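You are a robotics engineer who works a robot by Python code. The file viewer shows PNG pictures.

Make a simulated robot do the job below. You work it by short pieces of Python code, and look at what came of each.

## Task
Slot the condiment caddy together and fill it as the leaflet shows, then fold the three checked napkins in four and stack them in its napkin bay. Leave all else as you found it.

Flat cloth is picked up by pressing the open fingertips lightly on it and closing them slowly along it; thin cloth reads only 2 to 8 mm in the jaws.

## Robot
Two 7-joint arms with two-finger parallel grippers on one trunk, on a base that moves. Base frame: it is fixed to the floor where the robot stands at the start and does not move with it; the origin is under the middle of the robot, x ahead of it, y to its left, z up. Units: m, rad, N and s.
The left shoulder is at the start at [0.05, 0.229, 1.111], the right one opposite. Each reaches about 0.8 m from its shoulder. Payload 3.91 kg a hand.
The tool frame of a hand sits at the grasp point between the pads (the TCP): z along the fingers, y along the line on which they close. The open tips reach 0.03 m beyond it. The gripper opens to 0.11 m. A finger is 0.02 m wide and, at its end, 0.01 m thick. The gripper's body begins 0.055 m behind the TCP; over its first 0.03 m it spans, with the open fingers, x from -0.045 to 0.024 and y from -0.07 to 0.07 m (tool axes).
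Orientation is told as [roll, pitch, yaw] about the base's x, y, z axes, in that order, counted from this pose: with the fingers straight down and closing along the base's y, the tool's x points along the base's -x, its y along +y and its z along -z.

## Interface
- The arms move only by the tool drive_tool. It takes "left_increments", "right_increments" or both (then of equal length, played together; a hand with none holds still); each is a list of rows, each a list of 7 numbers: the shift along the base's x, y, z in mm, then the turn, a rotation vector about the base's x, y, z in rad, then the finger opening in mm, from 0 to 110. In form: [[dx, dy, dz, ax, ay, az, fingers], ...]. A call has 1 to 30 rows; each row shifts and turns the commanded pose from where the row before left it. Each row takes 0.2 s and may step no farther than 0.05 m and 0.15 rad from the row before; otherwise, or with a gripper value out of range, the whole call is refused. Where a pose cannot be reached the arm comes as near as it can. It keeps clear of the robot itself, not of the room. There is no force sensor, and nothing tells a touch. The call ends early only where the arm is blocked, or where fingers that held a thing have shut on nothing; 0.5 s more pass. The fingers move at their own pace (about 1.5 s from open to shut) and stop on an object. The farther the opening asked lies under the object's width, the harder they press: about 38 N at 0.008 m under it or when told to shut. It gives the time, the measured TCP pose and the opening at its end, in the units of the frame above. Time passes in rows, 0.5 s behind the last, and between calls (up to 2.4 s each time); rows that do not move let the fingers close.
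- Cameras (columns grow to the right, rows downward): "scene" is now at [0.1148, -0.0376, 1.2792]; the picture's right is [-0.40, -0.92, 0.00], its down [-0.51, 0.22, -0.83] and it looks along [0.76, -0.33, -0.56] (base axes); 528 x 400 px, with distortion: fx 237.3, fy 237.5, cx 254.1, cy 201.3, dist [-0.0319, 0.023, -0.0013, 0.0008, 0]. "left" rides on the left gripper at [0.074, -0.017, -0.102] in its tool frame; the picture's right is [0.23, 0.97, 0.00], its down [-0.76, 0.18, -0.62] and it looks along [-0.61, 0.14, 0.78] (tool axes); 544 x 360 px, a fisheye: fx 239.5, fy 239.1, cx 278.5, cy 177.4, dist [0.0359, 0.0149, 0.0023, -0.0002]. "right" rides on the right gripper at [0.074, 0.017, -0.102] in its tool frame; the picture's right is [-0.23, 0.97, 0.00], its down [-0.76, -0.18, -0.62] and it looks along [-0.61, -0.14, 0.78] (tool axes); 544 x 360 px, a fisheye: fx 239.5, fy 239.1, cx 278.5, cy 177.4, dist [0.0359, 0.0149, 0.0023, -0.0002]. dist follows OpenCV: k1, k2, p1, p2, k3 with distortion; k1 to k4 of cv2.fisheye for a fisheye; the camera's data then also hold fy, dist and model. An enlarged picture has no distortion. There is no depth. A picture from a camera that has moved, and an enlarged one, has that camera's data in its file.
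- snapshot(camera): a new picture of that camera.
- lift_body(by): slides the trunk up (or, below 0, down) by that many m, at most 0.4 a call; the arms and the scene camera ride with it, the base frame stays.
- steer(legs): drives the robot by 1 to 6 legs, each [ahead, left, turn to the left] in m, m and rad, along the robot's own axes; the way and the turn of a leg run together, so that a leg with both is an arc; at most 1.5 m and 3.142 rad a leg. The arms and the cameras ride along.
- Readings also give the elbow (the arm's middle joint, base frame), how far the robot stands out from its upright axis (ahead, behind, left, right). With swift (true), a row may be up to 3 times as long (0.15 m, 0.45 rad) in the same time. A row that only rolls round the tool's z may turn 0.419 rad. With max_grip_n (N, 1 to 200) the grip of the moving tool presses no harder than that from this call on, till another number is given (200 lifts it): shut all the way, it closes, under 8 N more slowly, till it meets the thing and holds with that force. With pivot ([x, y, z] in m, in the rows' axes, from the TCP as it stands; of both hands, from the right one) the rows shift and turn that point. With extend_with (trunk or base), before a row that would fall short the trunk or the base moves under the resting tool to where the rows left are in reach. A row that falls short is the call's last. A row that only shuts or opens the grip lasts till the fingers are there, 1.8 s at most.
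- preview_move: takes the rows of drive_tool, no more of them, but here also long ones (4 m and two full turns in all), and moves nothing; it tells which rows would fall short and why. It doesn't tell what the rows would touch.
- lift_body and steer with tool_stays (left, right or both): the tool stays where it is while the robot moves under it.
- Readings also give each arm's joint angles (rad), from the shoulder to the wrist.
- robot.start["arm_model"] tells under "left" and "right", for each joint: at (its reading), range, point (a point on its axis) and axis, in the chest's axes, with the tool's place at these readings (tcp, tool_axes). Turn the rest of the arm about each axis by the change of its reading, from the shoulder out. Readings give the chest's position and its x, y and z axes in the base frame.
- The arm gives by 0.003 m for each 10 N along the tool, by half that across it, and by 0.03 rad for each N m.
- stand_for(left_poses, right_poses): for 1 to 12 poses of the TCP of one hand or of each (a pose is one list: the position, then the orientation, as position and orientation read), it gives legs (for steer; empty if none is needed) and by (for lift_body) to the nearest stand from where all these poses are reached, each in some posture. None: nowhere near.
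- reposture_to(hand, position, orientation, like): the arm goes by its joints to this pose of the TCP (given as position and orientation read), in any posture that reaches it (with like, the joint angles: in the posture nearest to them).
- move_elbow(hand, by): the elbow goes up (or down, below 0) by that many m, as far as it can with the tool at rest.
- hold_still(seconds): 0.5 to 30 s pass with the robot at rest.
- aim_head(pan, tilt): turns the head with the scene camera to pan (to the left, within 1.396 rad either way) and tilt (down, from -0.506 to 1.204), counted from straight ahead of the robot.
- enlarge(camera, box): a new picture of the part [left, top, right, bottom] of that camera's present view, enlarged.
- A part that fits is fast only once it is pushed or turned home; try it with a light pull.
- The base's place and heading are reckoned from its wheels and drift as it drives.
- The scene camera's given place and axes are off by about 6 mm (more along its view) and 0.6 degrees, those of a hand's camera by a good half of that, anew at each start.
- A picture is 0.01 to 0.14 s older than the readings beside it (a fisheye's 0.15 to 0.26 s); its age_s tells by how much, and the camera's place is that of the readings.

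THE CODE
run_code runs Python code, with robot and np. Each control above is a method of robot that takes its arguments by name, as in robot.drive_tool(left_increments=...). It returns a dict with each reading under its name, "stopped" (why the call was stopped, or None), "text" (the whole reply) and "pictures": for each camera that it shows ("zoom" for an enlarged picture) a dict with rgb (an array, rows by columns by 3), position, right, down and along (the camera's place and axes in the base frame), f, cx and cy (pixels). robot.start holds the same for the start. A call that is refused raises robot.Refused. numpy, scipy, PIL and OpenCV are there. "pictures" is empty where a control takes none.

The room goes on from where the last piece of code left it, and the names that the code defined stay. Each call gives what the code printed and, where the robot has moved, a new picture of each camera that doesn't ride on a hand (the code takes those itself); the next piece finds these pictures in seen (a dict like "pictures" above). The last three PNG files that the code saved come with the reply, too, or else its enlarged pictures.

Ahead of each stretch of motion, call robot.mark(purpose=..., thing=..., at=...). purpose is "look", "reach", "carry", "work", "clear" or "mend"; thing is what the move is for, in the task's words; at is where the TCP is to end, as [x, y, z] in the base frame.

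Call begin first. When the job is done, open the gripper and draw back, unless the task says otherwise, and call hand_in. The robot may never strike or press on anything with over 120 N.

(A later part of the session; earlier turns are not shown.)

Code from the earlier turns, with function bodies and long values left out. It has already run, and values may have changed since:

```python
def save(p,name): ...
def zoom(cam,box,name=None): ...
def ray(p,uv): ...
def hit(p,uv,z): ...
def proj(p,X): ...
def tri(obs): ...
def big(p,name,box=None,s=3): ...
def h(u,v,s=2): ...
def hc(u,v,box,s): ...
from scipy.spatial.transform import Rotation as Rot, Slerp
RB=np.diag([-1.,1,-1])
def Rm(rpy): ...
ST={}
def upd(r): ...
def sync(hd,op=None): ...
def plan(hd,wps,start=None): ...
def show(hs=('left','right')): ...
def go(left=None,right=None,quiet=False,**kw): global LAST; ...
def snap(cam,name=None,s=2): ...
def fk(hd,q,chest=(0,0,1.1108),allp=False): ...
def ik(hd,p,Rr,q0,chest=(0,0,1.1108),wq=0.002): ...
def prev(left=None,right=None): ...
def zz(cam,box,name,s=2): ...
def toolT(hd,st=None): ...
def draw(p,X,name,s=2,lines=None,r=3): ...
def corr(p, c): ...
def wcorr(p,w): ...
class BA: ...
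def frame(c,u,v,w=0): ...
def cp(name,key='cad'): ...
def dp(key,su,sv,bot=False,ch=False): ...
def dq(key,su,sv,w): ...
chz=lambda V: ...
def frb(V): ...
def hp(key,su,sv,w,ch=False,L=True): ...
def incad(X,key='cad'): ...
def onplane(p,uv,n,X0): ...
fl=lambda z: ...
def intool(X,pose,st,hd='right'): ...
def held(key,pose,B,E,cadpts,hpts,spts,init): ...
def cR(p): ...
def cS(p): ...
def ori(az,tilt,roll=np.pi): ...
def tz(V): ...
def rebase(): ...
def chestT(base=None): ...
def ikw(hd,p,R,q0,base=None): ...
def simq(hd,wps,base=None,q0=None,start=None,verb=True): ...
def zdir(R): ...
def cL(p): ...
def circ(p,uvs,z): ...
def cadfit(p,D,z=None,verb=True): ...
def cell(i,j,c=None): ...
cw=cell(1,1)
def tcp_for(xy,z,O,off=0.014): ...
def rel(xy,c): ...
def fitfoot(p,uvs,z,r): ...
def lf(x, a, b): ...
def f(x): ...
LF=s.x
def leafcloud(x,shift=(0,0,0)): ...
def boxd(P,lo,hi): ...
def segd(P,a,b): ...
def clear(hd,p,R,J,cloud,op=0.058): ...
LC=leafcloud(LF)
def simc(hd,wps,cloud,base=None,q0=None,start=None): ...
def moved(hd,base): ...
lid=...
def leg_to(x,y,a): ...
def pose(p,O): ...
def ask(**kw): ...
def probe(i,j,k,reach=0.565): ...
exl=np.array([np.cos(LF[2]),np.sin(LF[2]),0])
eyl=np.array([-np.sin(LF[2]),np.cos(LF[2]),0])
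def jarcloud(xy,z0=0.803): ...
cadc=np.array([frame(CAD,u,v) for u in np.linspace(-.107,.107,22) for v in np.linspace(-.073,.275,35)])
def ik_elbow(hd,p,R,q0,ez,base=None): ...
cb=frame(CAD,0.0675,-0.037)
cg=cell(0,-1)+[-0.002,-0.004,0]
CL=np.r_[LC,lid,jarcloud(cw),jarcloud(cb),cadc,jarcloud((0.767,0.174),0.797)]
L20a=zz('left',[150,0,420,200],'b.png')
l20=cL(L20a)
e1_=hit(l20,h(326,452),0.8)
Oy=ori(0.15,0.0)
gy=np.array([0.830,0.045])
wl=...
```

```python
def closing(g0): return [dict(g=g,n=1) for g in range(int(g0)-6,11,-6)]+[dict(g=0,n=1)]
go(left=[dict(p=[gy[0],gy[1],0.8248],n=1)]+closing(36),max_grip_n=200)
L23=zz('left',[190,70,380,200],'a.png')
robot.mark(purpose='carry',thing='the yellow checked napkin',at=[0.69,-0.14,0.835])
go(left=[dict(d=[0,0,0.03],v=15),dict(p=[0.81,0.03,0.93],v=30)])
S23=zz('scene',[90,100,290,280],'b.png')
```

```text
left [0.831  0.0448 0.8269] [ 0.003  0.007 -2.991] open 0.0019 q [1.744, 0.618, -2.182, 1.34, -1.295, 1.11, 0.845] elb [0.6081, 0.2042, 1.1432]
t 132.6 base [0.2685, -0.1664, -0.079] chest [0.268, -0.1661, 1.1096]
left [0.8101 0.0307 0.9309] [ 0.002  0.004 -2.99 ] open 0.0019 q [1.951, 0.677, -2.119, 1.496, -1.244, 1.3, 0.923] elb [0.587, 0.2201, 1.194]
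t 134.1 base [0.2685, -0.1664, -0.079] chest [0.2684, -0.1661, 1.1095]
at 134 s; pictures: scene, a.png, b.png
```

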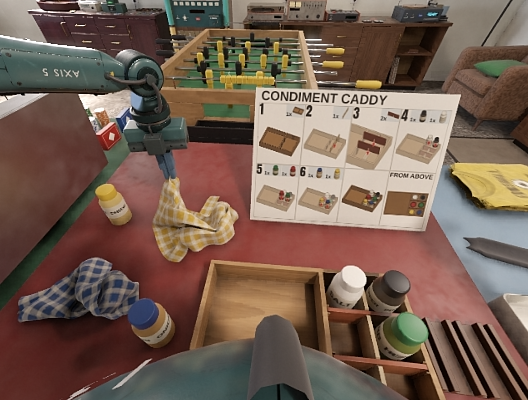

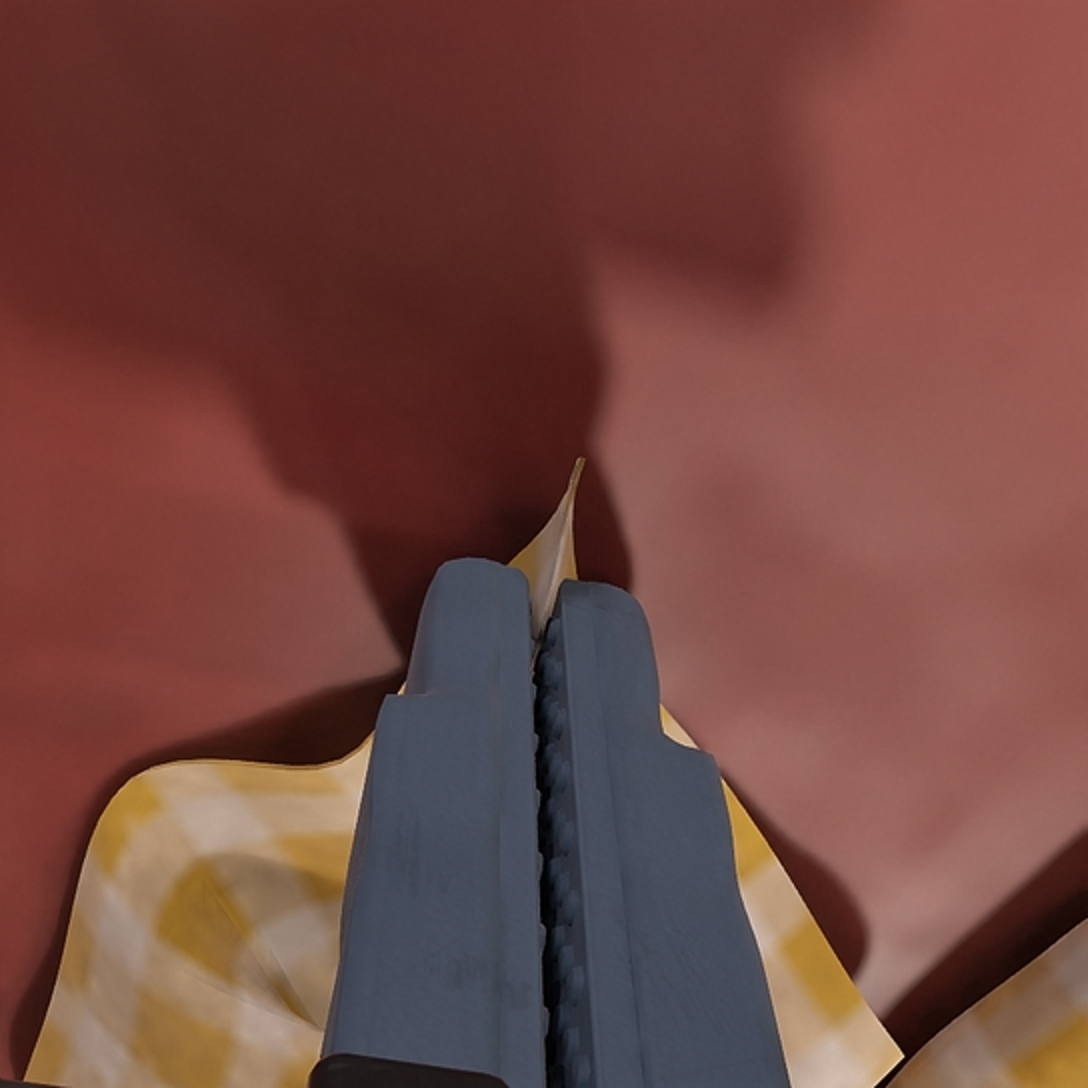

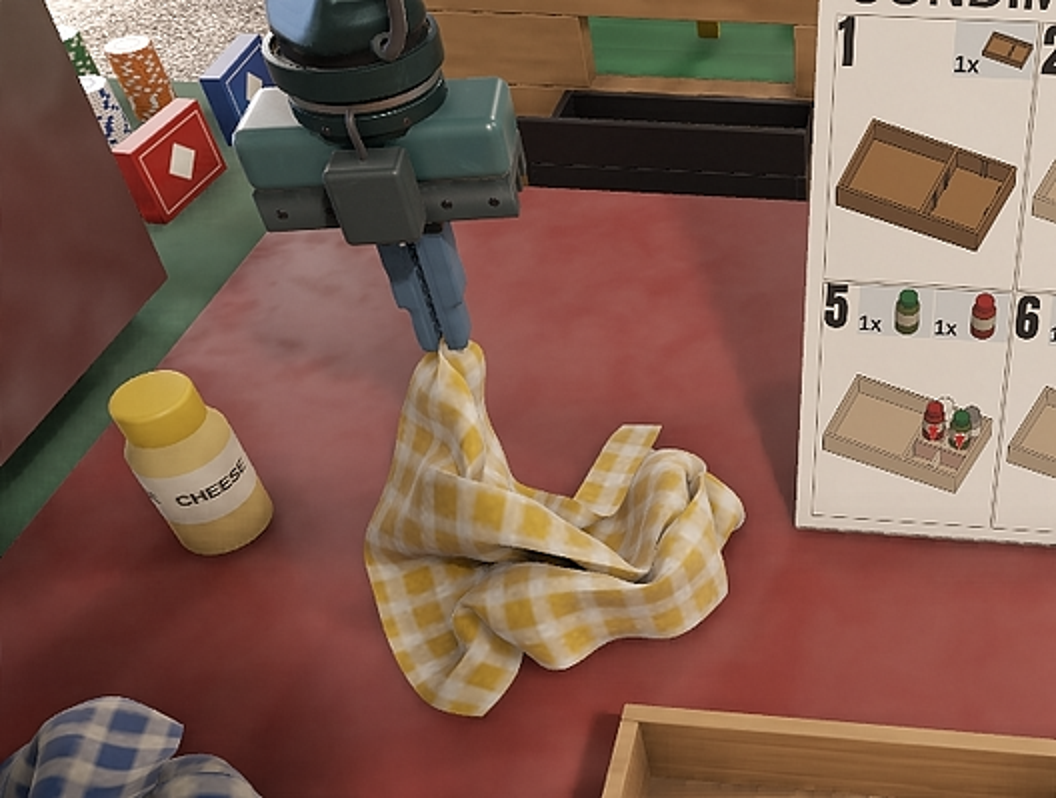

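```python
wl=[dict(p=[0.77,-0.01,1.08],o=ori(-0.1,0.35)),dict(p=[0.73,-0.06,1.24],o=ori(-0.3,0.75))]
simc('left',wl,CL); prev(left=wl)
go(left=wl)
S24=snap('scene','a.png'); L24=snap('left','b.png'); L24a=zz('left',[10,60,200,300],'c.png')
```

```text
[ 0.77 -0.01  1.08] [ 2.28  0.77 -2.    1.83 -1.36  1.34  0.97] 0.0 elb [0.54 0.24 1.26] wr [ 0.71 -0.    1.26] 0.096 fing
[ 0.73 -0.06  1.24] [ 2.53  0.76 -1.8   1.89 -1.37  1.32  0.93] 0.0 elb [0.49 0.25 1.3 ] wr [ 0.61 -0.02  1.38] 0.168 fing
every row is in reach
left [ 0.7305 -0.0601  1.2413] [0.007 0.752 2.85 ] open 0.0019 q [2.545, 0.754, -1.819, 1.887, -1.365, 1.302, 0.932] elb [0.49, 0.245, 1.3051]
t 136.9 base [0.2685, -0.1664, -0.079] chest [0.2685, -0.1661, 1.1099]
at 138 s; pictures: scene, a.png, b.png, c.png
```

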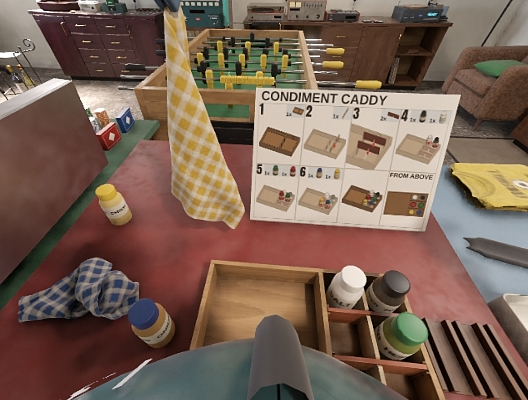

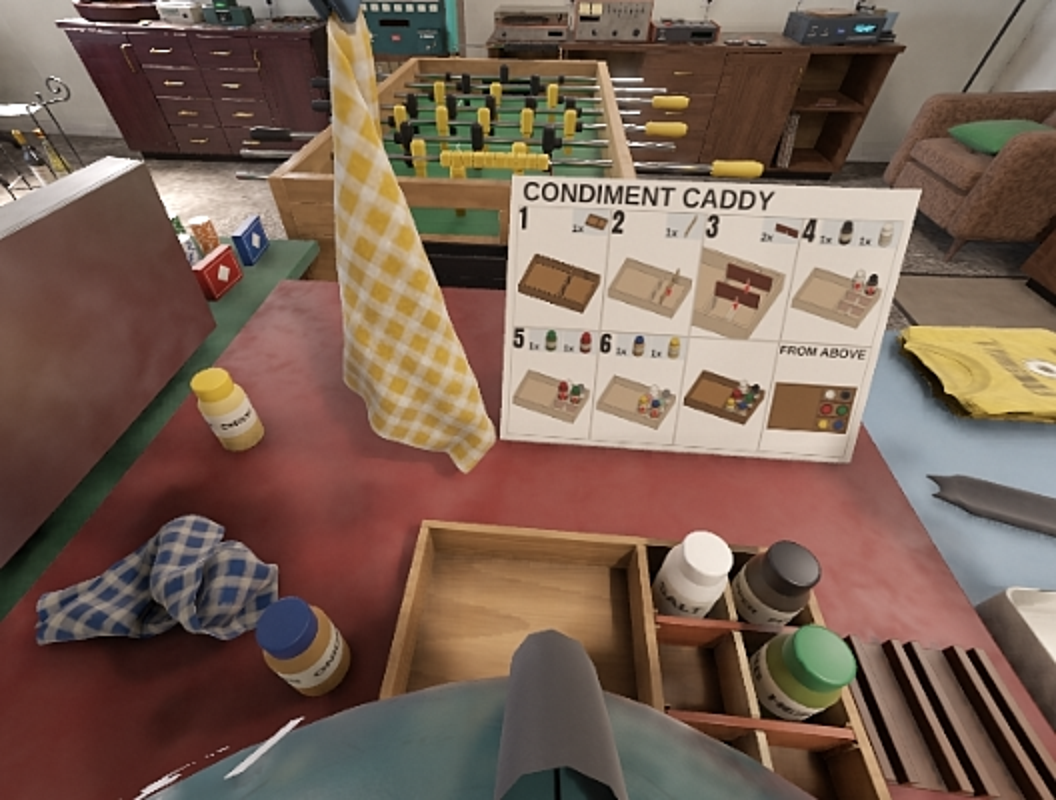

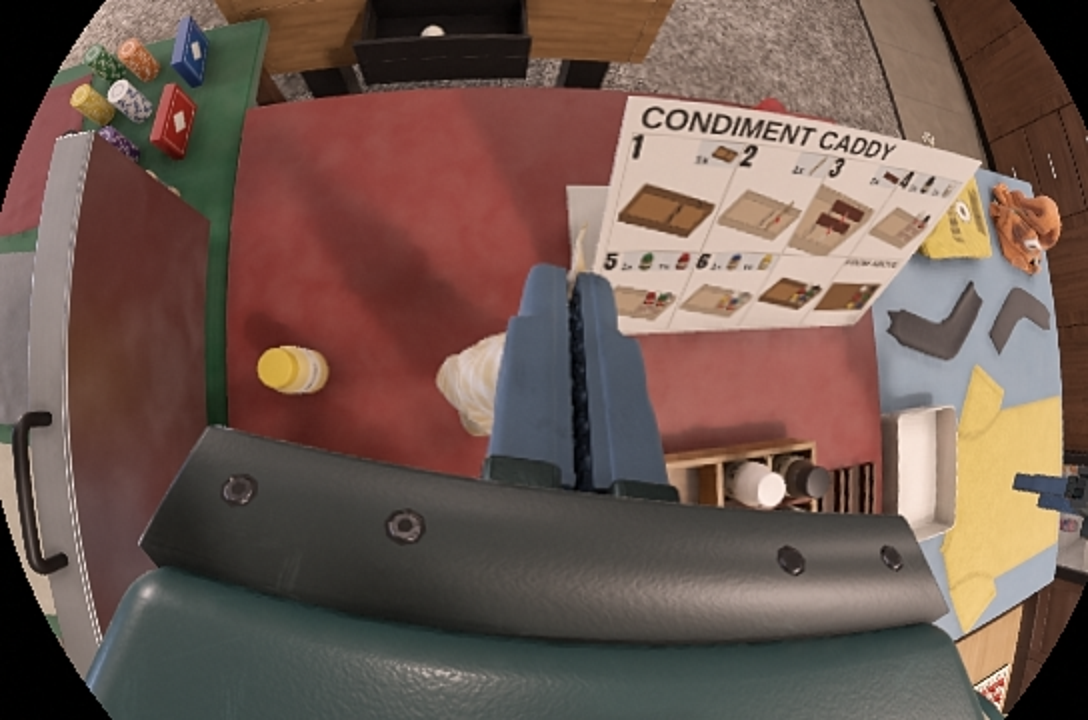

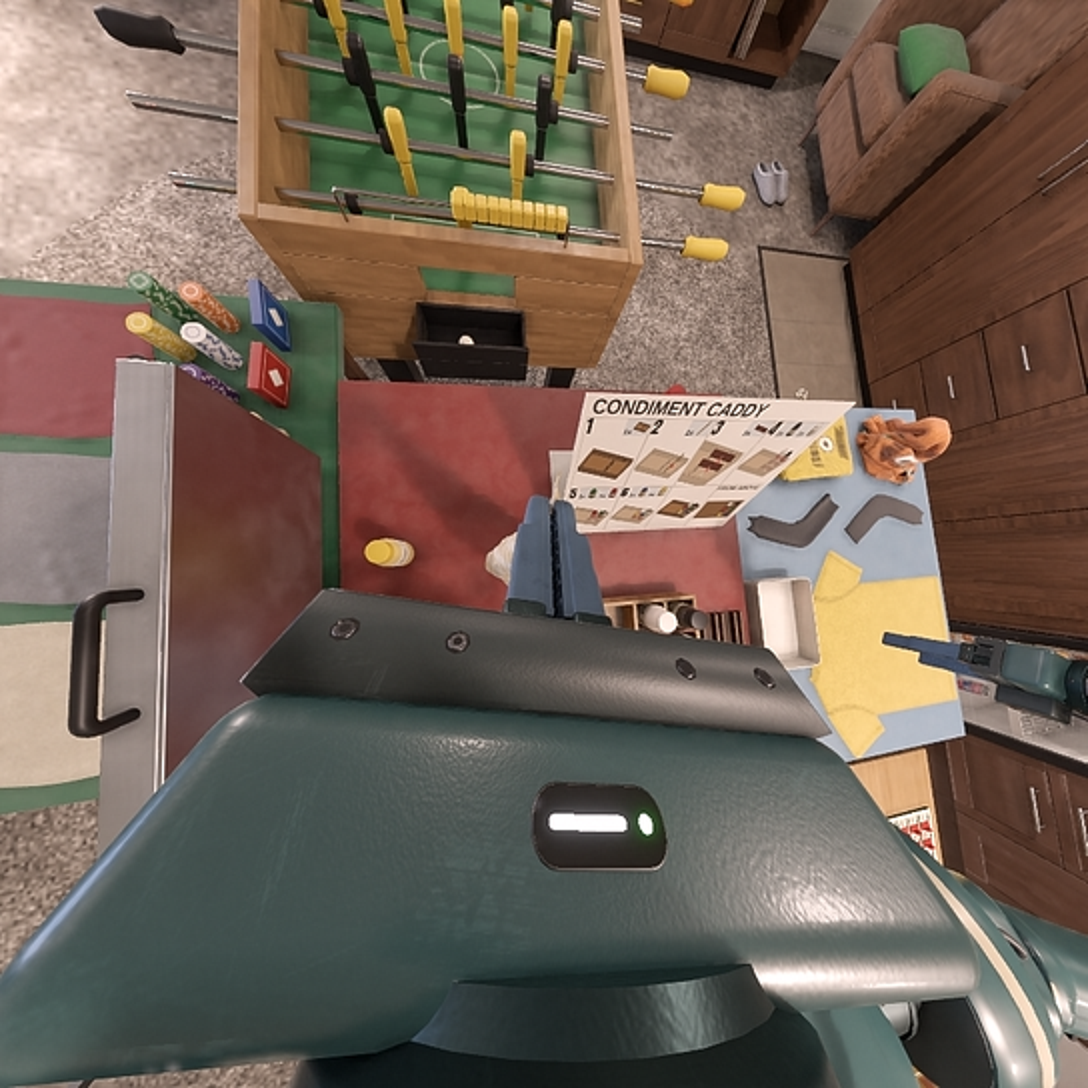

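```python
wl=[dict(p=[0.69,-0.16,1.27],o=ori(-0.6,0.8),v=30),dict(p=[0.665,-0.46,1.265],o=ori(-1.1,0.8),v=30),dict(n=2),dict(p=[0.67,-0.42,1.16],o=ori(-1.15,0.6),v=30),dict(p=[0.68,-0.30,0.97],o=ori(-1.3,0.3),v=30),dict(p=[0.688,-0.20,0.87],o=ori(-1.4,0.05),v=25),dict(p=[0.69,-0.14,0.835],o=ori(-1.45,0.0),v=18)]
CL=np.r_[LC,lid,jarcloud(cw),jarcloud(cb),jarcloud(cg),cadc,jarcloud((0.767,0.174),0.797)]
simc('left',wl,CL); prev(left=wl)
go(left=wl[:3]); S25=snap('scene','a.png')
```

```text
[ 0.69 -0.16  1.27] [ 2.52  0.58 -1.68  1.83 -1.26  1.2   0.82] 0.0 elb [0.51 0.2  1.33] wr [ 0.58 -0.08  1.4 ] 0.205 upper
[ 0.665 -0.46   1.265] [ 2.3  -0.26 -1.5   0.97 -1.17  1.08  0.36] 0.0 elb [ 0.55 -0.06  1.31] wr [ 0.6  -0.34  1.4 ] 0.229 upper
[ 0.665 -0.46   1.265] [ 2.3  -0.26 -1.5   0.97 -1.17  1.08  0.36] 0.0 elb [ 0.55 -0.06  1.31] wr [ 0.6  -0.34  1.4 ] 0.232 upper
[ 0.67 -0.42  1.16] [ 2.17 -0.15 -1.61  1.23 -1.17  1.08  0.37] 0.0 elb [ 0.58 -0.03  1.28] wr [ 0.63 -0.32  1.32] 0.198 fing
[ 0.68 -0.3   0.97] [ 1.95  0.09 -1.86  1.62 -1.27  1.03  0.23] 0.0 elb [0.63 0.04 1.22] wr [ 0.67 -0.25  1.15] 0.061 fing
[ 0.688 -0.2    0.87 ] [ 1.84  0.2  -2.05  1.7  -1.34  1.08  0.06] 0.0 elb [0.64 0.08 1.18] wr [ 0.69 -0.19  1.06] 0.025 fing
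[ 0.69  -0.14   0.835] [ 1.82  0.32 -2.14  1.78 -1.42  1.05 -0.02] 0.0 elb [0.64 0.12 1.17] wr [ 0.69 -0.14  1.03] 0.022 fing
every row is in reach
left [ 0.6654 -0.4596  1.2648] [0.005 0.801 2.049] open 0.0019 q [2.29, -0.26, -1.494, 0.972, -1.182, 1.082, 0.368] elb [0.5482, -0.0571, 1.305]
t 143.8 base [0.2685, -0.1664, -0.079] chest [0.2682, -0.1654, 1.1102]
at 144 s; pictures: scene, a.png
```

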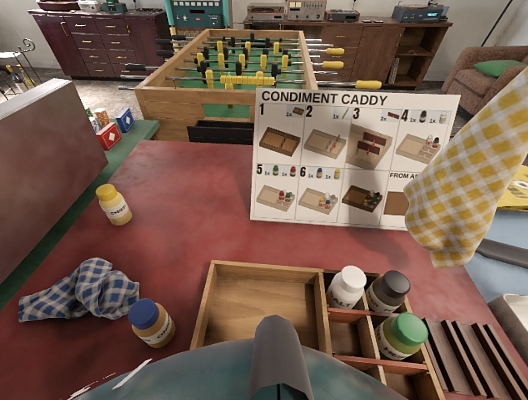

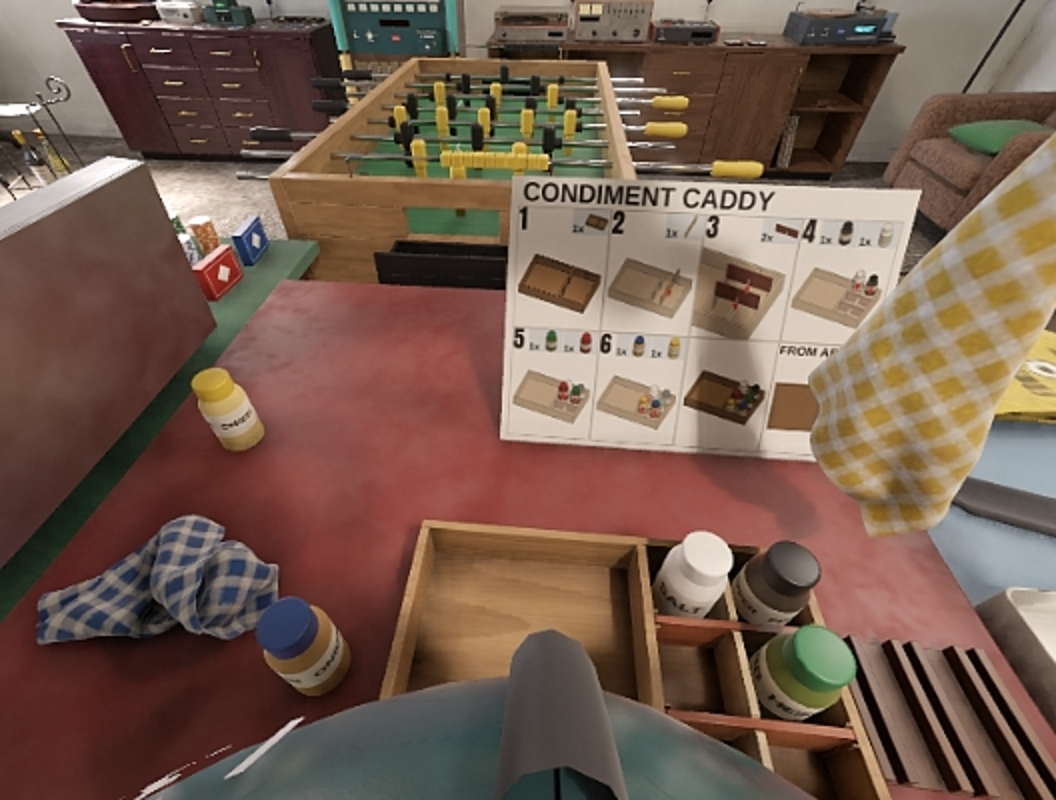

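```python
go(left=wl[3:])
go(left=[dict(g=30,n=1)],quiet=True)
robot.mark(purpose='clear',thing='the yellow checked napkin',at=[0.72,-0.08,0.93])
go(left=[dict(d=[0.0,0.005,0.04],v=20),dict(p=[0.73,-0.06,0.95],o=ori(-1.5,0.4),g=40)])
S26=snap('scene','a.png')
```

```text
left [ 0.6907 -0.1399  0.8355] [0.003 0.005 1.694] open 0.0019 q [1.805, 0.328, -2.126, 1.78, -1.428, 1.059, -0.017] elb [0.635, 0.1202, 1.1681]
t 150.9 base [0.2685, -0.1664, -0.079] chest [0.2683, -0.166, 1.1092]
left [ 0.7314 -0.059   0.9507] [0.001 0.405 1.642] open 0.0398 q [1.902, 0.85, -1.944, 1.876, -1.194, 1.037, -0.524] elb [0.5611, 0.2618, 1.174]
t 153.6 base [0.2685, -0.1664, -0.079] chest [0.2684, -0.166, 1.1101]
at 154 s; pictures: scene, a.png
```

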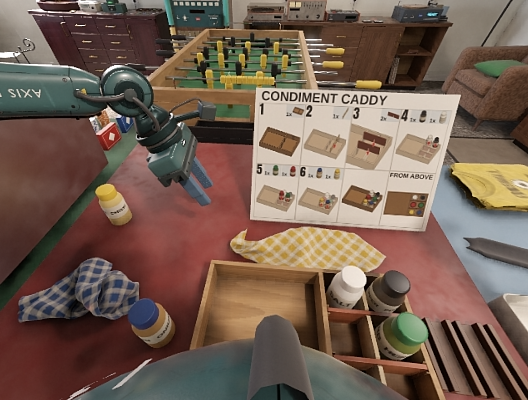

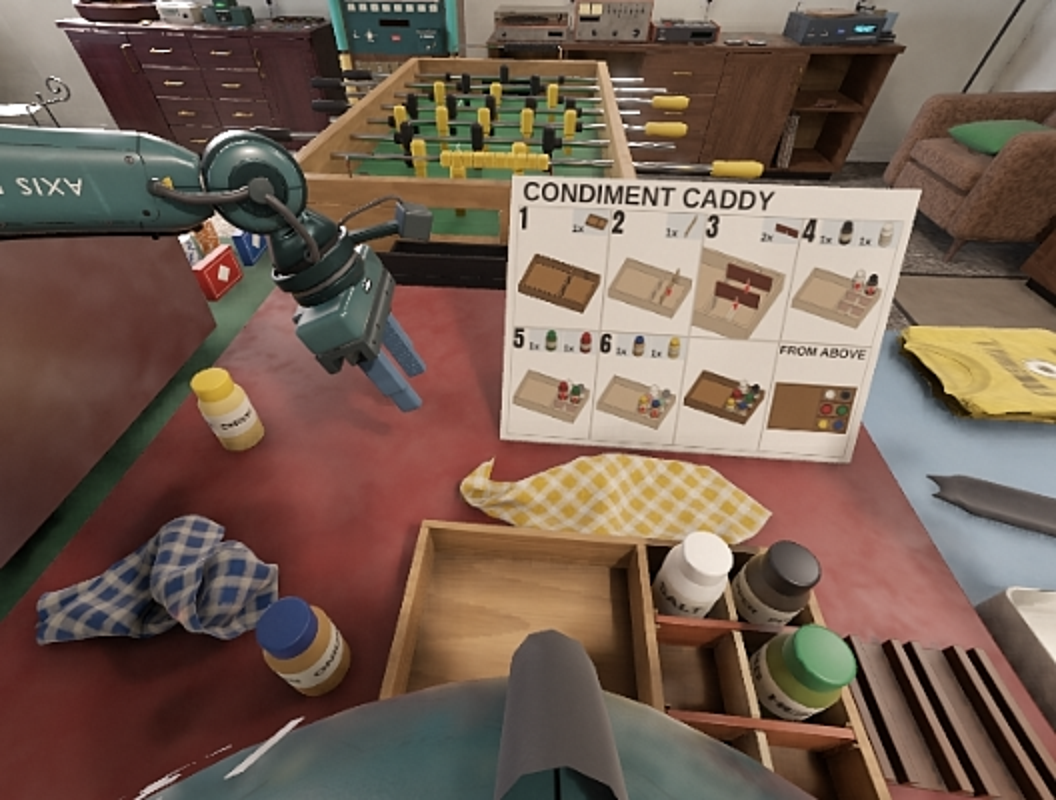

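```python
cvec=exl*np.sin(LF[5])+np.array([0,0,np.cos(LF[5])]); PH=0.38
zt_=-eyl*np.cos(PH)-cvec*np.sin(PH); xt_=-eyl*np.sin(PH)+cvec*np.cos(PH); yt_=np.cross(zt_,xt_)
Ol=Rot.from_matrix(np.c_[xt_,yt_,zt_]@RB.T)
Pedge=lf(LF,0,0.34); gl=Pedge-0.006*zt_; print(Pedge,gl,Ol.as_euler('xyz'))
wl=[dict(p=gl-0.075*zt_+[-0.01,0,0.01],o=Ol,g=30),dict(p=gl-0.045*zt_,v=15)]
CL2=np.r_[lid,jarcloud((0.767,0.174),0.797)]
simc('left',wl+[dict(p=gl),dict(p=gl+0.21*eyl)],CL2); prev(left=wl+[dict(p=gl),dict(p=gl+0.21*eyl)])
# right hand to the chili jar with the leaflet slid
LCs=leafcloud(LF,eyl*0.21); gr=np.array([1.029,-0.436,0.888])
for tilt in(0.8,0.9,1.0):
  for az in(0.1,0.25,0.4):
    O=ori(az,tilt); p=gr-0.016*zdir(O); q,e,J=ikw('right',p,O,np.array([1.4,0.3,1.5,0.7,2.0,0.8,-0.5])); print(tilt,az,q.round(2),round(e,4),round(np.linalg.norm(J[5]-J[1]),3),clear('right',p,O,J,LCs))
print(ST['right_joint angles'])
```

```text
[ 0.824  -0.1566  0.8888] [ 0.8255 -0.1511  0.8908] [0.9971 0.9364 2.3969]
[ 0.834 -0.083  0.925] [ 1.34  0.61 -1.56  0.96 -0.38  1.34 -1.16] 0.0 elb [0.61 0.2  1.05] wr [0.88 0.09 0.99] 0.05 upper
[ 0.837 -0.11   0.905] [ 1.31  0.53 -1.56  0.9  -0.38  1.31 -1.18] 0.0 elb [0.61 0.18 1.04] wr [0.88 0.06 0.97] 0.059 fore
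[ 0.826 -0.151  0.891] [ 1.28  0.48 -1.57  0.95 -0.39  1.21 -1.17] 0.0 elb [0.62 0.16 1.03] wr [0.87 0.02 0.95] 0.061 fore
[0.84  0.058 0.891] [ 1.28  0.63 -1.56  0.54 -0.38  1.74 -1.38] 0.0 elb [0.6  0.21 1.04] wr [0.89 0.23 0.95] 0.022 wrist
every row is in reach
0.8 0.1 [ 1.43 -0.32  1.54  0.67  2.17  0.8  -0.78] 0.0 0.589 (np.float64(0.019480544345720587), 'wrist')
0.8 0.25 [ 1.44 -0.24  1.58  0.59  2.23  0.87 -0.95] 0.0 0.596 (np.float64(0.04076404885507922), 'wrist')
0.8 0.4 [ 1.45 -0.12  1.63  0.41  2.23  0.92 -1.05] 0.0 0.606 (np.float64(0.058769736024313596), 'body')
0.9 0.1 [ 1.39 -0.37  1.53  0.79  2.37  0.76 -0.94] 0.0 0.579 (np.float64(0.021977090052573305), 'wrist')
0.9 0.25 [ 1.41 -0.3   1.58  0.72  2.42  0.85 -1.12] 0.0 0.585 (np.float64(0.04501958282134446), 'wrist')
0.9 0.4 [ 1.43 -0.19  1.65  0.58  2.4   0.92 -1.23] 0.0 0.596 (np.float64(0.05770076445390381), 'body')
1.0 0.1 [ 1.53 -0.38  1.95  0.87  2.37  0.62 -1.32] 0.0001 0.57 (np.float64(0.024148473219517956), 'wrist')
1.0 0.25 [ 1.37 -0.33  1.55  0.8   2.62  0.85 -1.26] 0.0 0.577 (np.float64(0.04846230210163063), 'fore')
1.0 0.4 [ 1.41 -0.23  1.65  0.67  2.58  0.93 -1.38] 0.0 0.589 (np.float64(0.057365339519235954), 'body')
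[0.81, 2.019, -0.613, 2.026, -1.189, 1.651, 0.674]
at 154 s; pictures: scene
```

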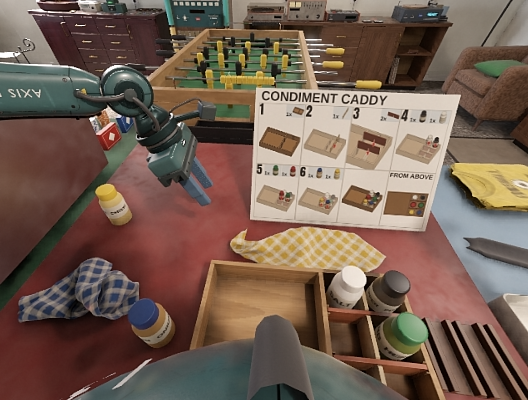

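```python
robot.mark(purpose='reach',thing='the leaflet',at=list(gl))
go(left=wl)
L27=zz('left',[190,40,400,220],'a.png'); S27=zz('scene',[180,110,320,240],'b.png')
draw(cL(L27),None,'a.png',2,lines=[[lf(LF,0,0),lf(LF,0,1)],[lf(LF,0,0),lf(LF,0.5,0)]])
```

```text
left [ 0.8371 -0.1093  0.9047] [1.    0.942 2.403] open 0.0299 q [1.314, 0.529, -1.578, 0.899, -0.367, 1.307, -1.196] elb [0.615, 0.1759, 1.04]
t 156.2 base [0.2685, -0.1664, -0.079] chest [0.2684, -0.166, 1.1106]
at 156 s; pictures: scene, b.png, a.png
```

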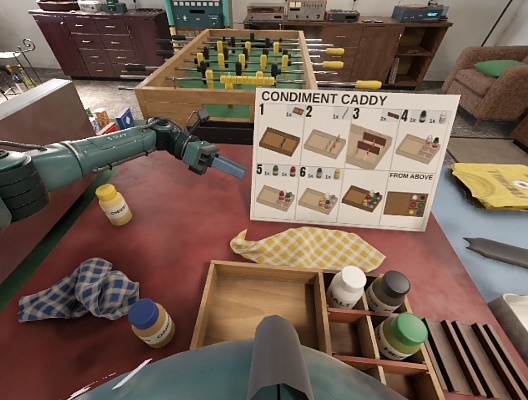

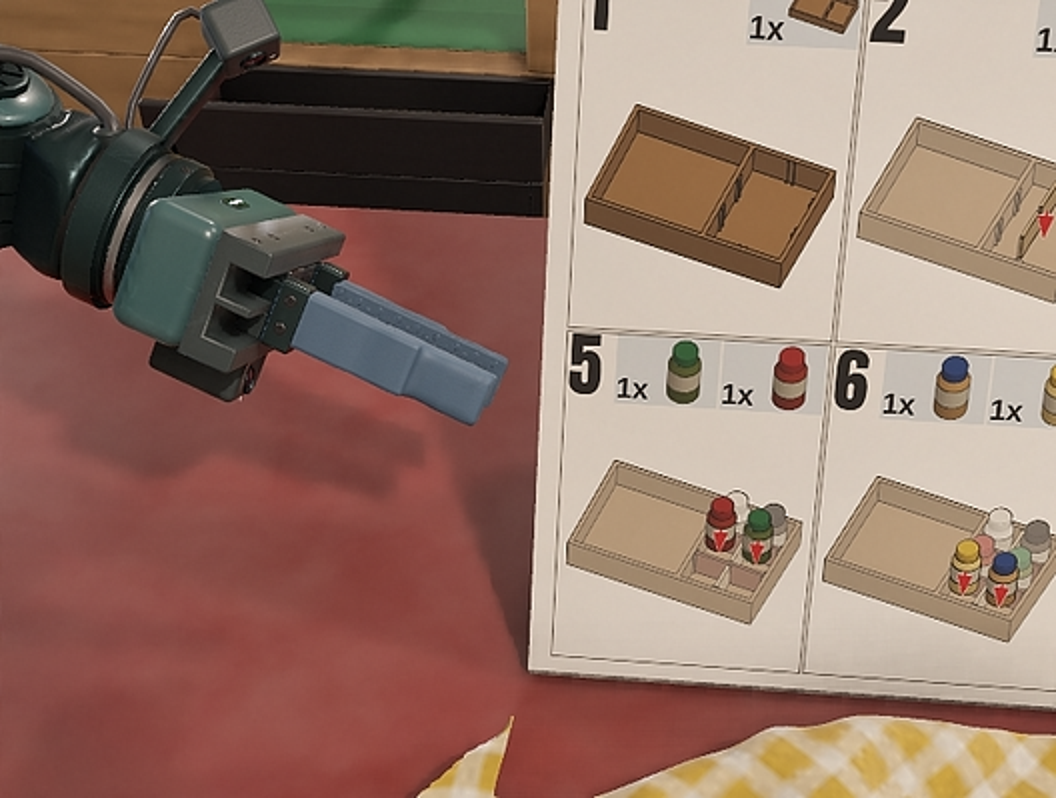

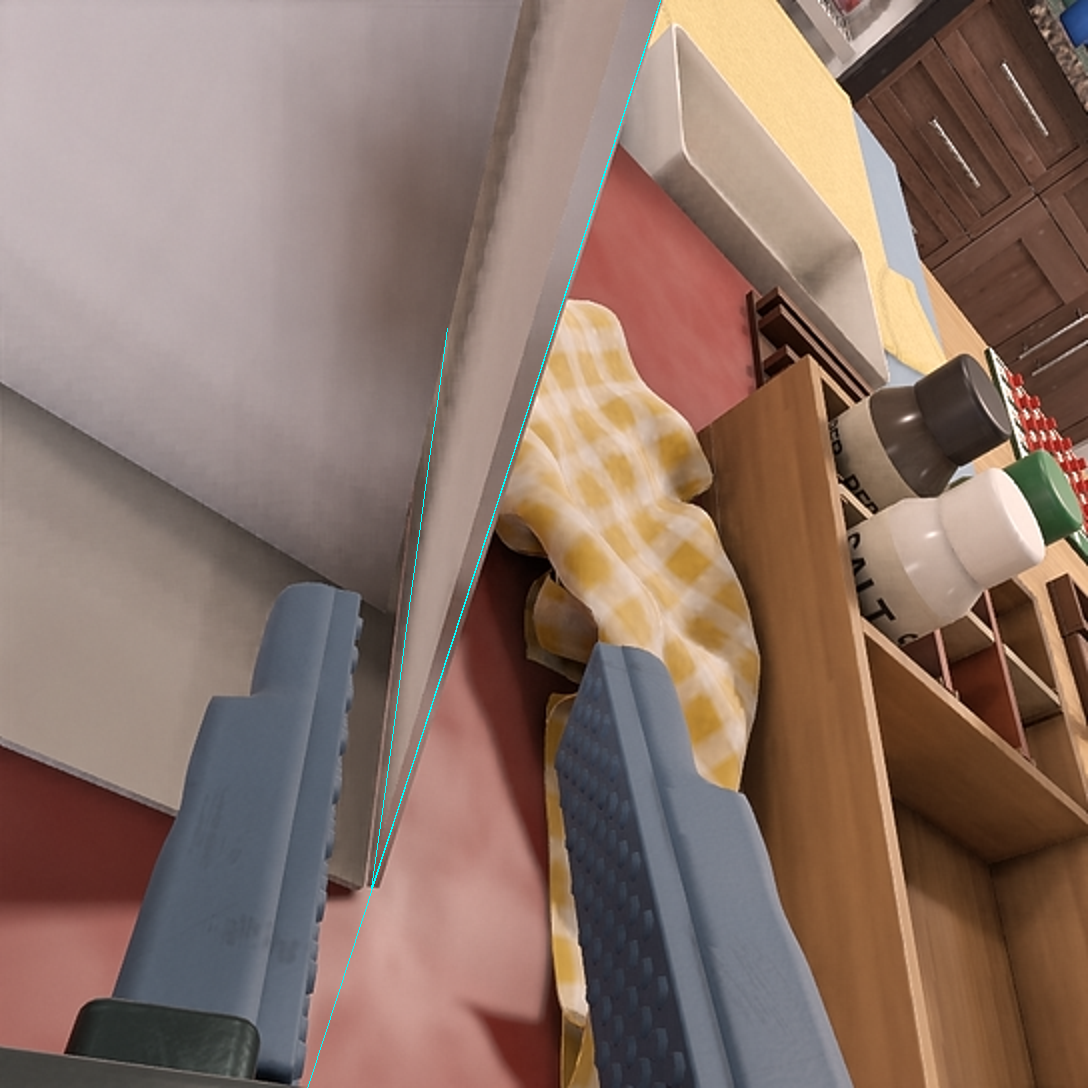

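```python
nrm=-exl*np.cos(LF[5])+np.array([0,0,np.sin(LF[5])]); gl2=gl-0.001*nrm
go(left=[dict(p=gl2,v=14,g=16),dict(g=0,n=1)],max_grip_n=15)
A0=zz('scene',[230,70,480,250],'a.png')
robot.mark(purpose='work',thing='the leaflet, slid aside',at=list(gl2+0.20*eyl))
go(left=[dict(d=0.012*eyl,v=4)])
A1_=zz('scene',[230,70,480,250],'b.png')
```

```text
left [ 0.8268 -0.1509  0.8911] [1.007 0.935 2.412] open 0.0029 q [1.285, 0.476, -1.574, 0.946, -0.382, 1.208, -1.173] elb [0.6179, 0.161, 1.03]
t 158.2 base [0.2685, -0.1664, -0.079] chest [0.2683, -0.1661, 1.1106]
left [ 0.8279 -0.1392  0.8911] [1.003 0.936 2.401] open 0.003 q [1.285, 0.49, -1.573, 0.932, -0.386, 1.239, -1.183] elb [0.6168, 0.165, 1.0309]
t 159.2 base [0.2685, -0.1664, -0.079] chest [0.2682, -0.1661, 1.1106]
at 159 s; pictures: scene, a.png, b.png
```

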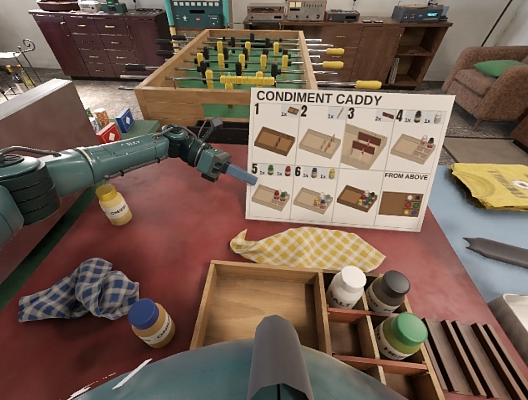

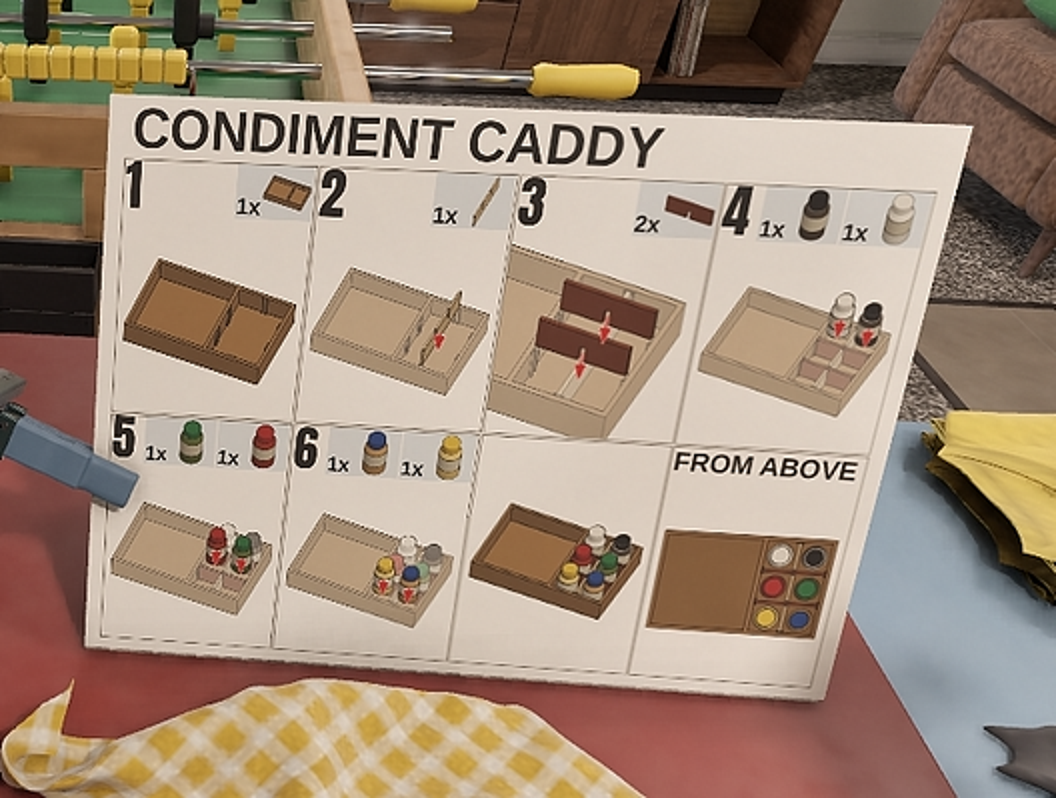

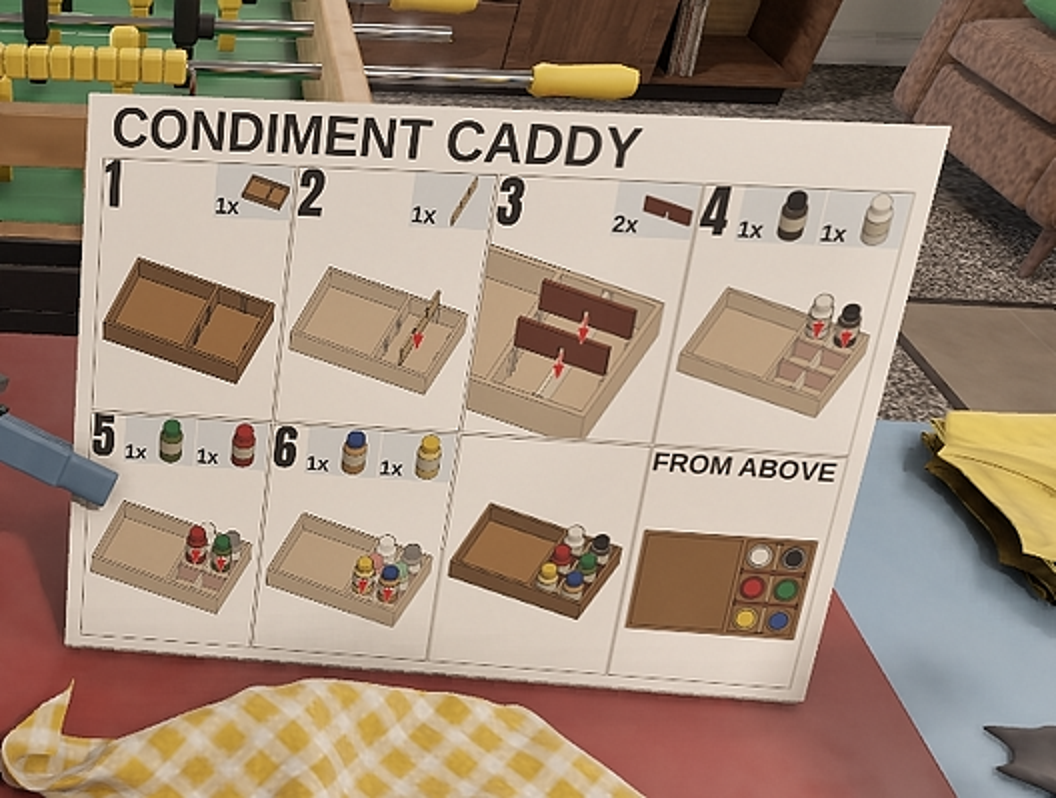

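```python
TR=0.82; Or=ori(0.25,TR); gwr=gr-0.016*zdir(Or)
wr=[dict(p=[0.66,-0.60,1.04],o=ori(-0.1,0.55),g=58,n=10)]
wr2=[dict(p=[0.86,-0.53,1.0],o=ori(0.2,TR)),dict(p=gwr-0.08*zdir(Or),o=Or,v=30)]
CLr=np.r_[leafcloud(LF,eyl*0.20),jarcloud(cw),jarcloud(cb),jarcloud(cg),cadc]
simc('right',wr+wr2+[dict(p=gwr)],CLr); prev(right=wr+wr2+[dict(p=gwr)])
```

```text
[ 0.66 -0.6   1.04] [ 0.76  1.54 -0.43  2.11 -1.72  1.41  0.58] 0.0 elb [ 0.3  -0.71  1.11] wr [ 0.56 -0.59  1.2 ] 0.204 fing
[ 0.86 -0.53  1.  ] [ 0.99  0.88 -0.64  1.6  -2.1   1.2   0.18] 0.0 elb [ 0.46 -0.64  1.01] wr [ 0.72 -0.56  1.13] 0.097 fing
[ 0.961 -0.453  0.953] [ 1.13  0.51 -0.78  1.14 -2.22  1.06  0.05] 0.0 elb [ 0.54 -0.56  1.  ] wr [ 0.83 -0.49  1.08] 0.012 body
[ 1.018 -0.439  0.899] [ 1.22  0.27 -0.78  0.61 -2.18  0.84 -0.2 ] 0.0 elb [ 0.58 -0.49  1.02] wr [ 0.88 -0.47  1.03] 0.014 body
every row is in reach
at 159 s; pictures: scene
```

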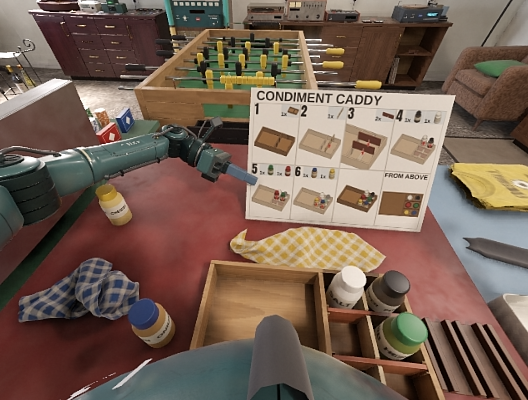

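```python
go(left=[dict(p=gl2+0.21*eyl,v=18)],right=[dict(p=[0.66,-0.60,1.04],o=ori(-0.1,0.55),g=58,n=11)],max_grip_n=15)
S28=snap('scene','b.png')
robot.mark(purpose='reach',thing='the red chili jar',at=list(gwr))
wr2=[dict(p=[0.86,-0.54,1.0],o=ori(0.22,TR)),dict(p=gwr-0.075*zdir(Or)+[0.004,-0.012,0],o=Or,v=30)]
print((proj(cS(S28),[lf(LF,1,0)+0.21*eyl,lf(LF,1,1)+0.21*eyl])+.5)*2)
```

```text
left [0.8415 0.0599 0.8905] [1.002 0.93  2.402] open 0.0029 q [1.279, 0.614, -1.552, 0.497, -0.389, 1.761, -1.382] elb [0.602, 0.201, 1.034]
right [ 0.6598 -0.5993  1.0397] [-0.002  0.555  3.037] open 0.0578 q [0.726, 1.552, -0.393, 2.11, -1.712, 1.396, 0.581] elb [0.2991, -0.7091, 1.112]
t 161.8 base [0.2685, -0.1664, -0.079] chest [0.2684, -0.1659, 1.11]
[[673.6153 450.4629]
 [712.5628 183.3421]]
at 162 s; pictures: scene, b.png
```

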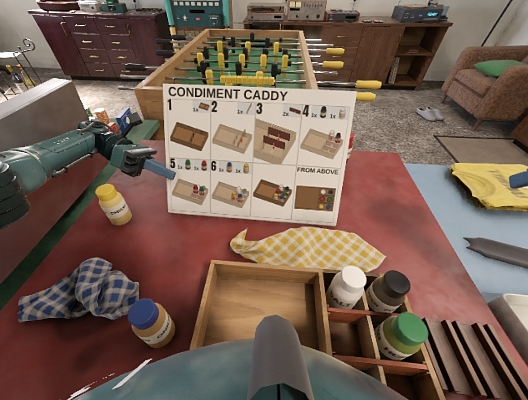

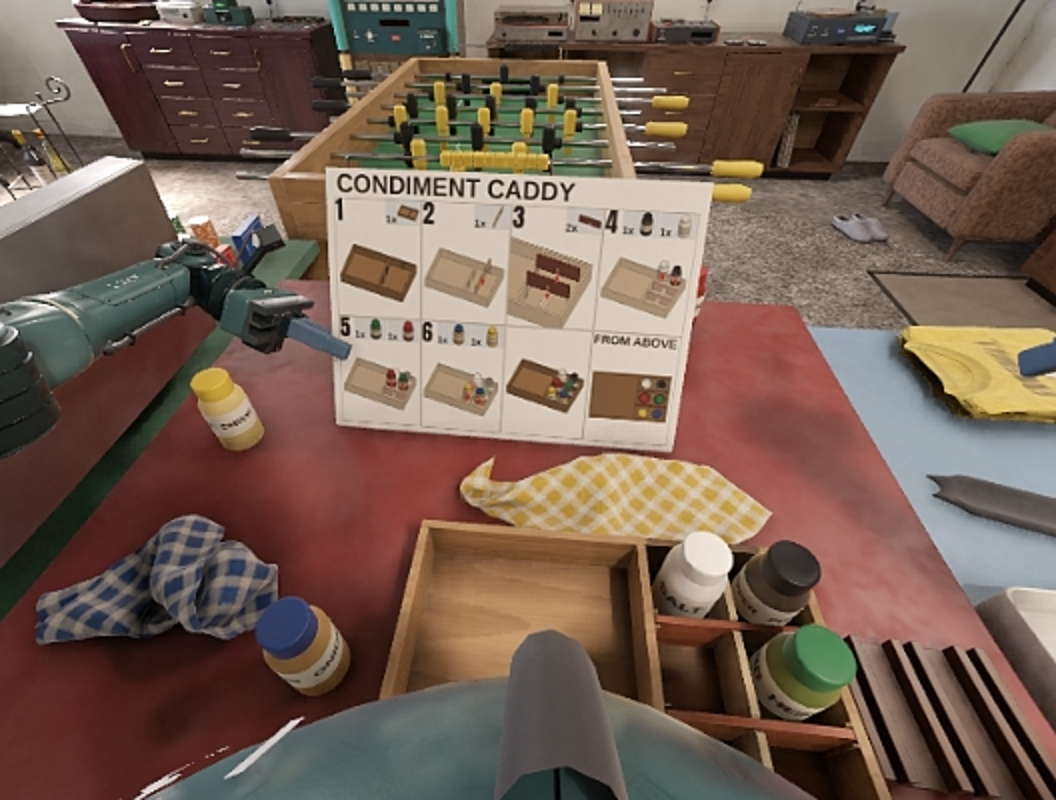

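```python
go(right=wr2)
R29=zz('right',[190,60,380,200],'a.png'); R29f=snap('right','b.png')
```

```text
right [ 0.967  -0.4643  0.9496] [-0.004  0.822 -2.894] open 0.0578 q [1.119, 0.494, -0.723, 1.091, -2.225, 1.052, -0.01] elb [0.5471, -0.5529, 1.001]
t 164.5 base [0.2684, -0.1664, -0.079] chest [0.2684, -0.1661, 1.11]
at 164 s; pictures: scene, a.png, b.png
```

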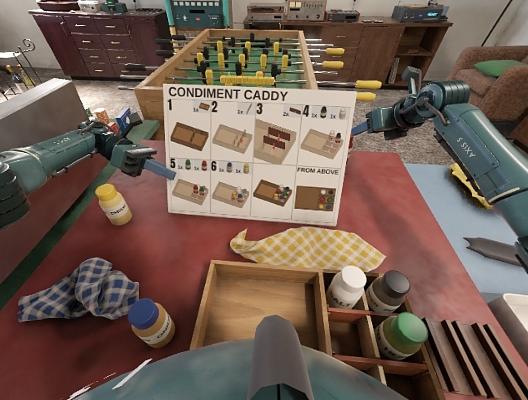

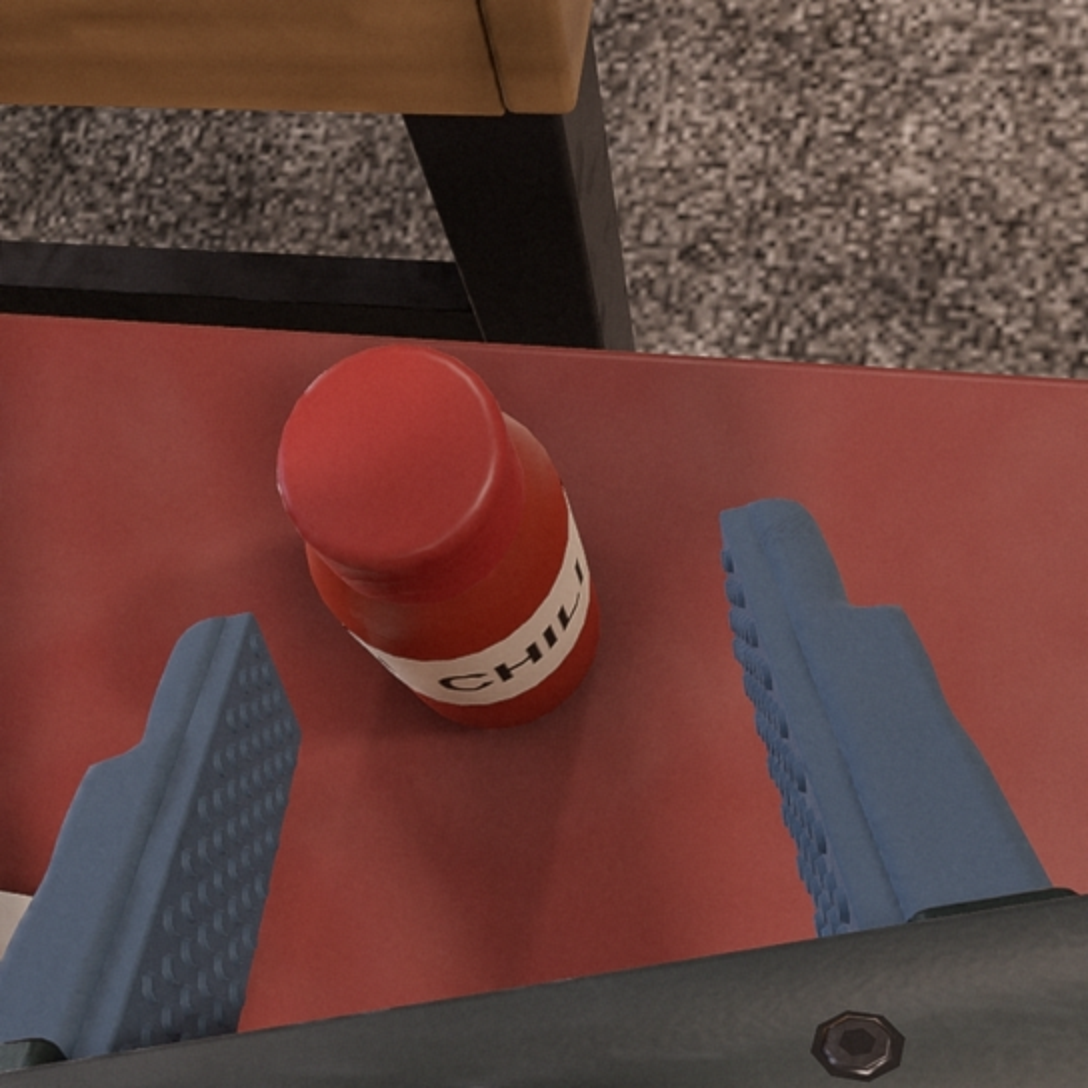

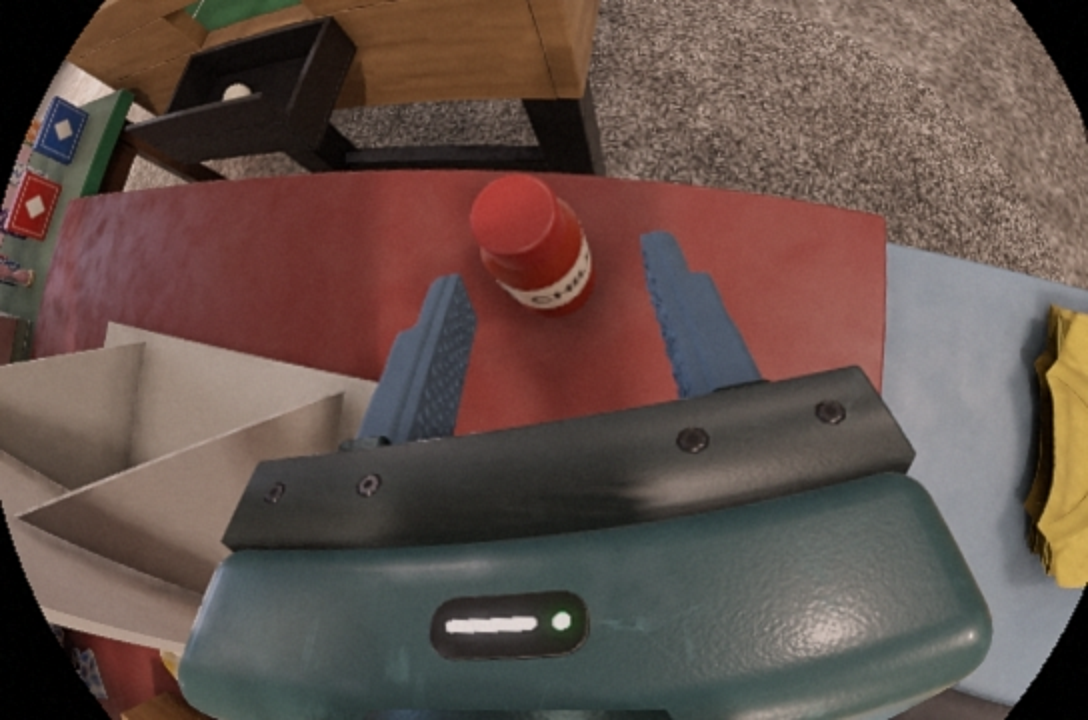

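```python
uv=[(405,343),(320,378),(277,470),(310,545),(380,571),(460,535),(505,445),(475,375)]
for z in(0.888,0.892,0.896,0.90): print(z,circ(cR(R29),uv,z))
ds=[circ(cR(R29),uv,z)[1] for z in(0.88,0.91)]; zc=0.88+0.03*(ds[0]-0.0375)/(ds[0]-ds[1]); print('top',zc)
cc,d=circ(cR(R29),uv,zc); gr=np.r_[cc,zc-0.006]; gwr=gr-0.016*zdir(Or); print(gr)
assert abs(zc-0.894)<0.008
go(right=[dict(p=gwr-0.04*zdir(Or),v=20),dict(p=gwr,v=13)])
R30=zz('right',[190,60,380,200],'a.png')
```

```text
0.888 (array([ 1.0292, -0.4288]), np.float64(0.03934375194633611))
0.892 (array([ 1.0275, -0.4301]), np.float64(0.03850196547064724))
0.896 (array([ 1.0257, -0.4314]), np.float64(0.03766017899492162))
0.9 (array([ 1.024 , -0.4327]), np.float64(0.03681839251914164))
top 0.8967611383623486
[ 1.0254 -0.4317  0.8908]
right [ 1.0133 -0.4348  0.9015] [-0.004  0.822 -2.892] open 0.0578 q [1.194, 0.283, -0.757, 0.686, -2.218, 0.866, -0.164] elb [0.579, -0.493, 1.012]
t 166.2 base [0.2685, -0.1664, -0.079] chest [0.2685, -0.166, 1.11]
at 166 s; pictures: scene, a.png
```

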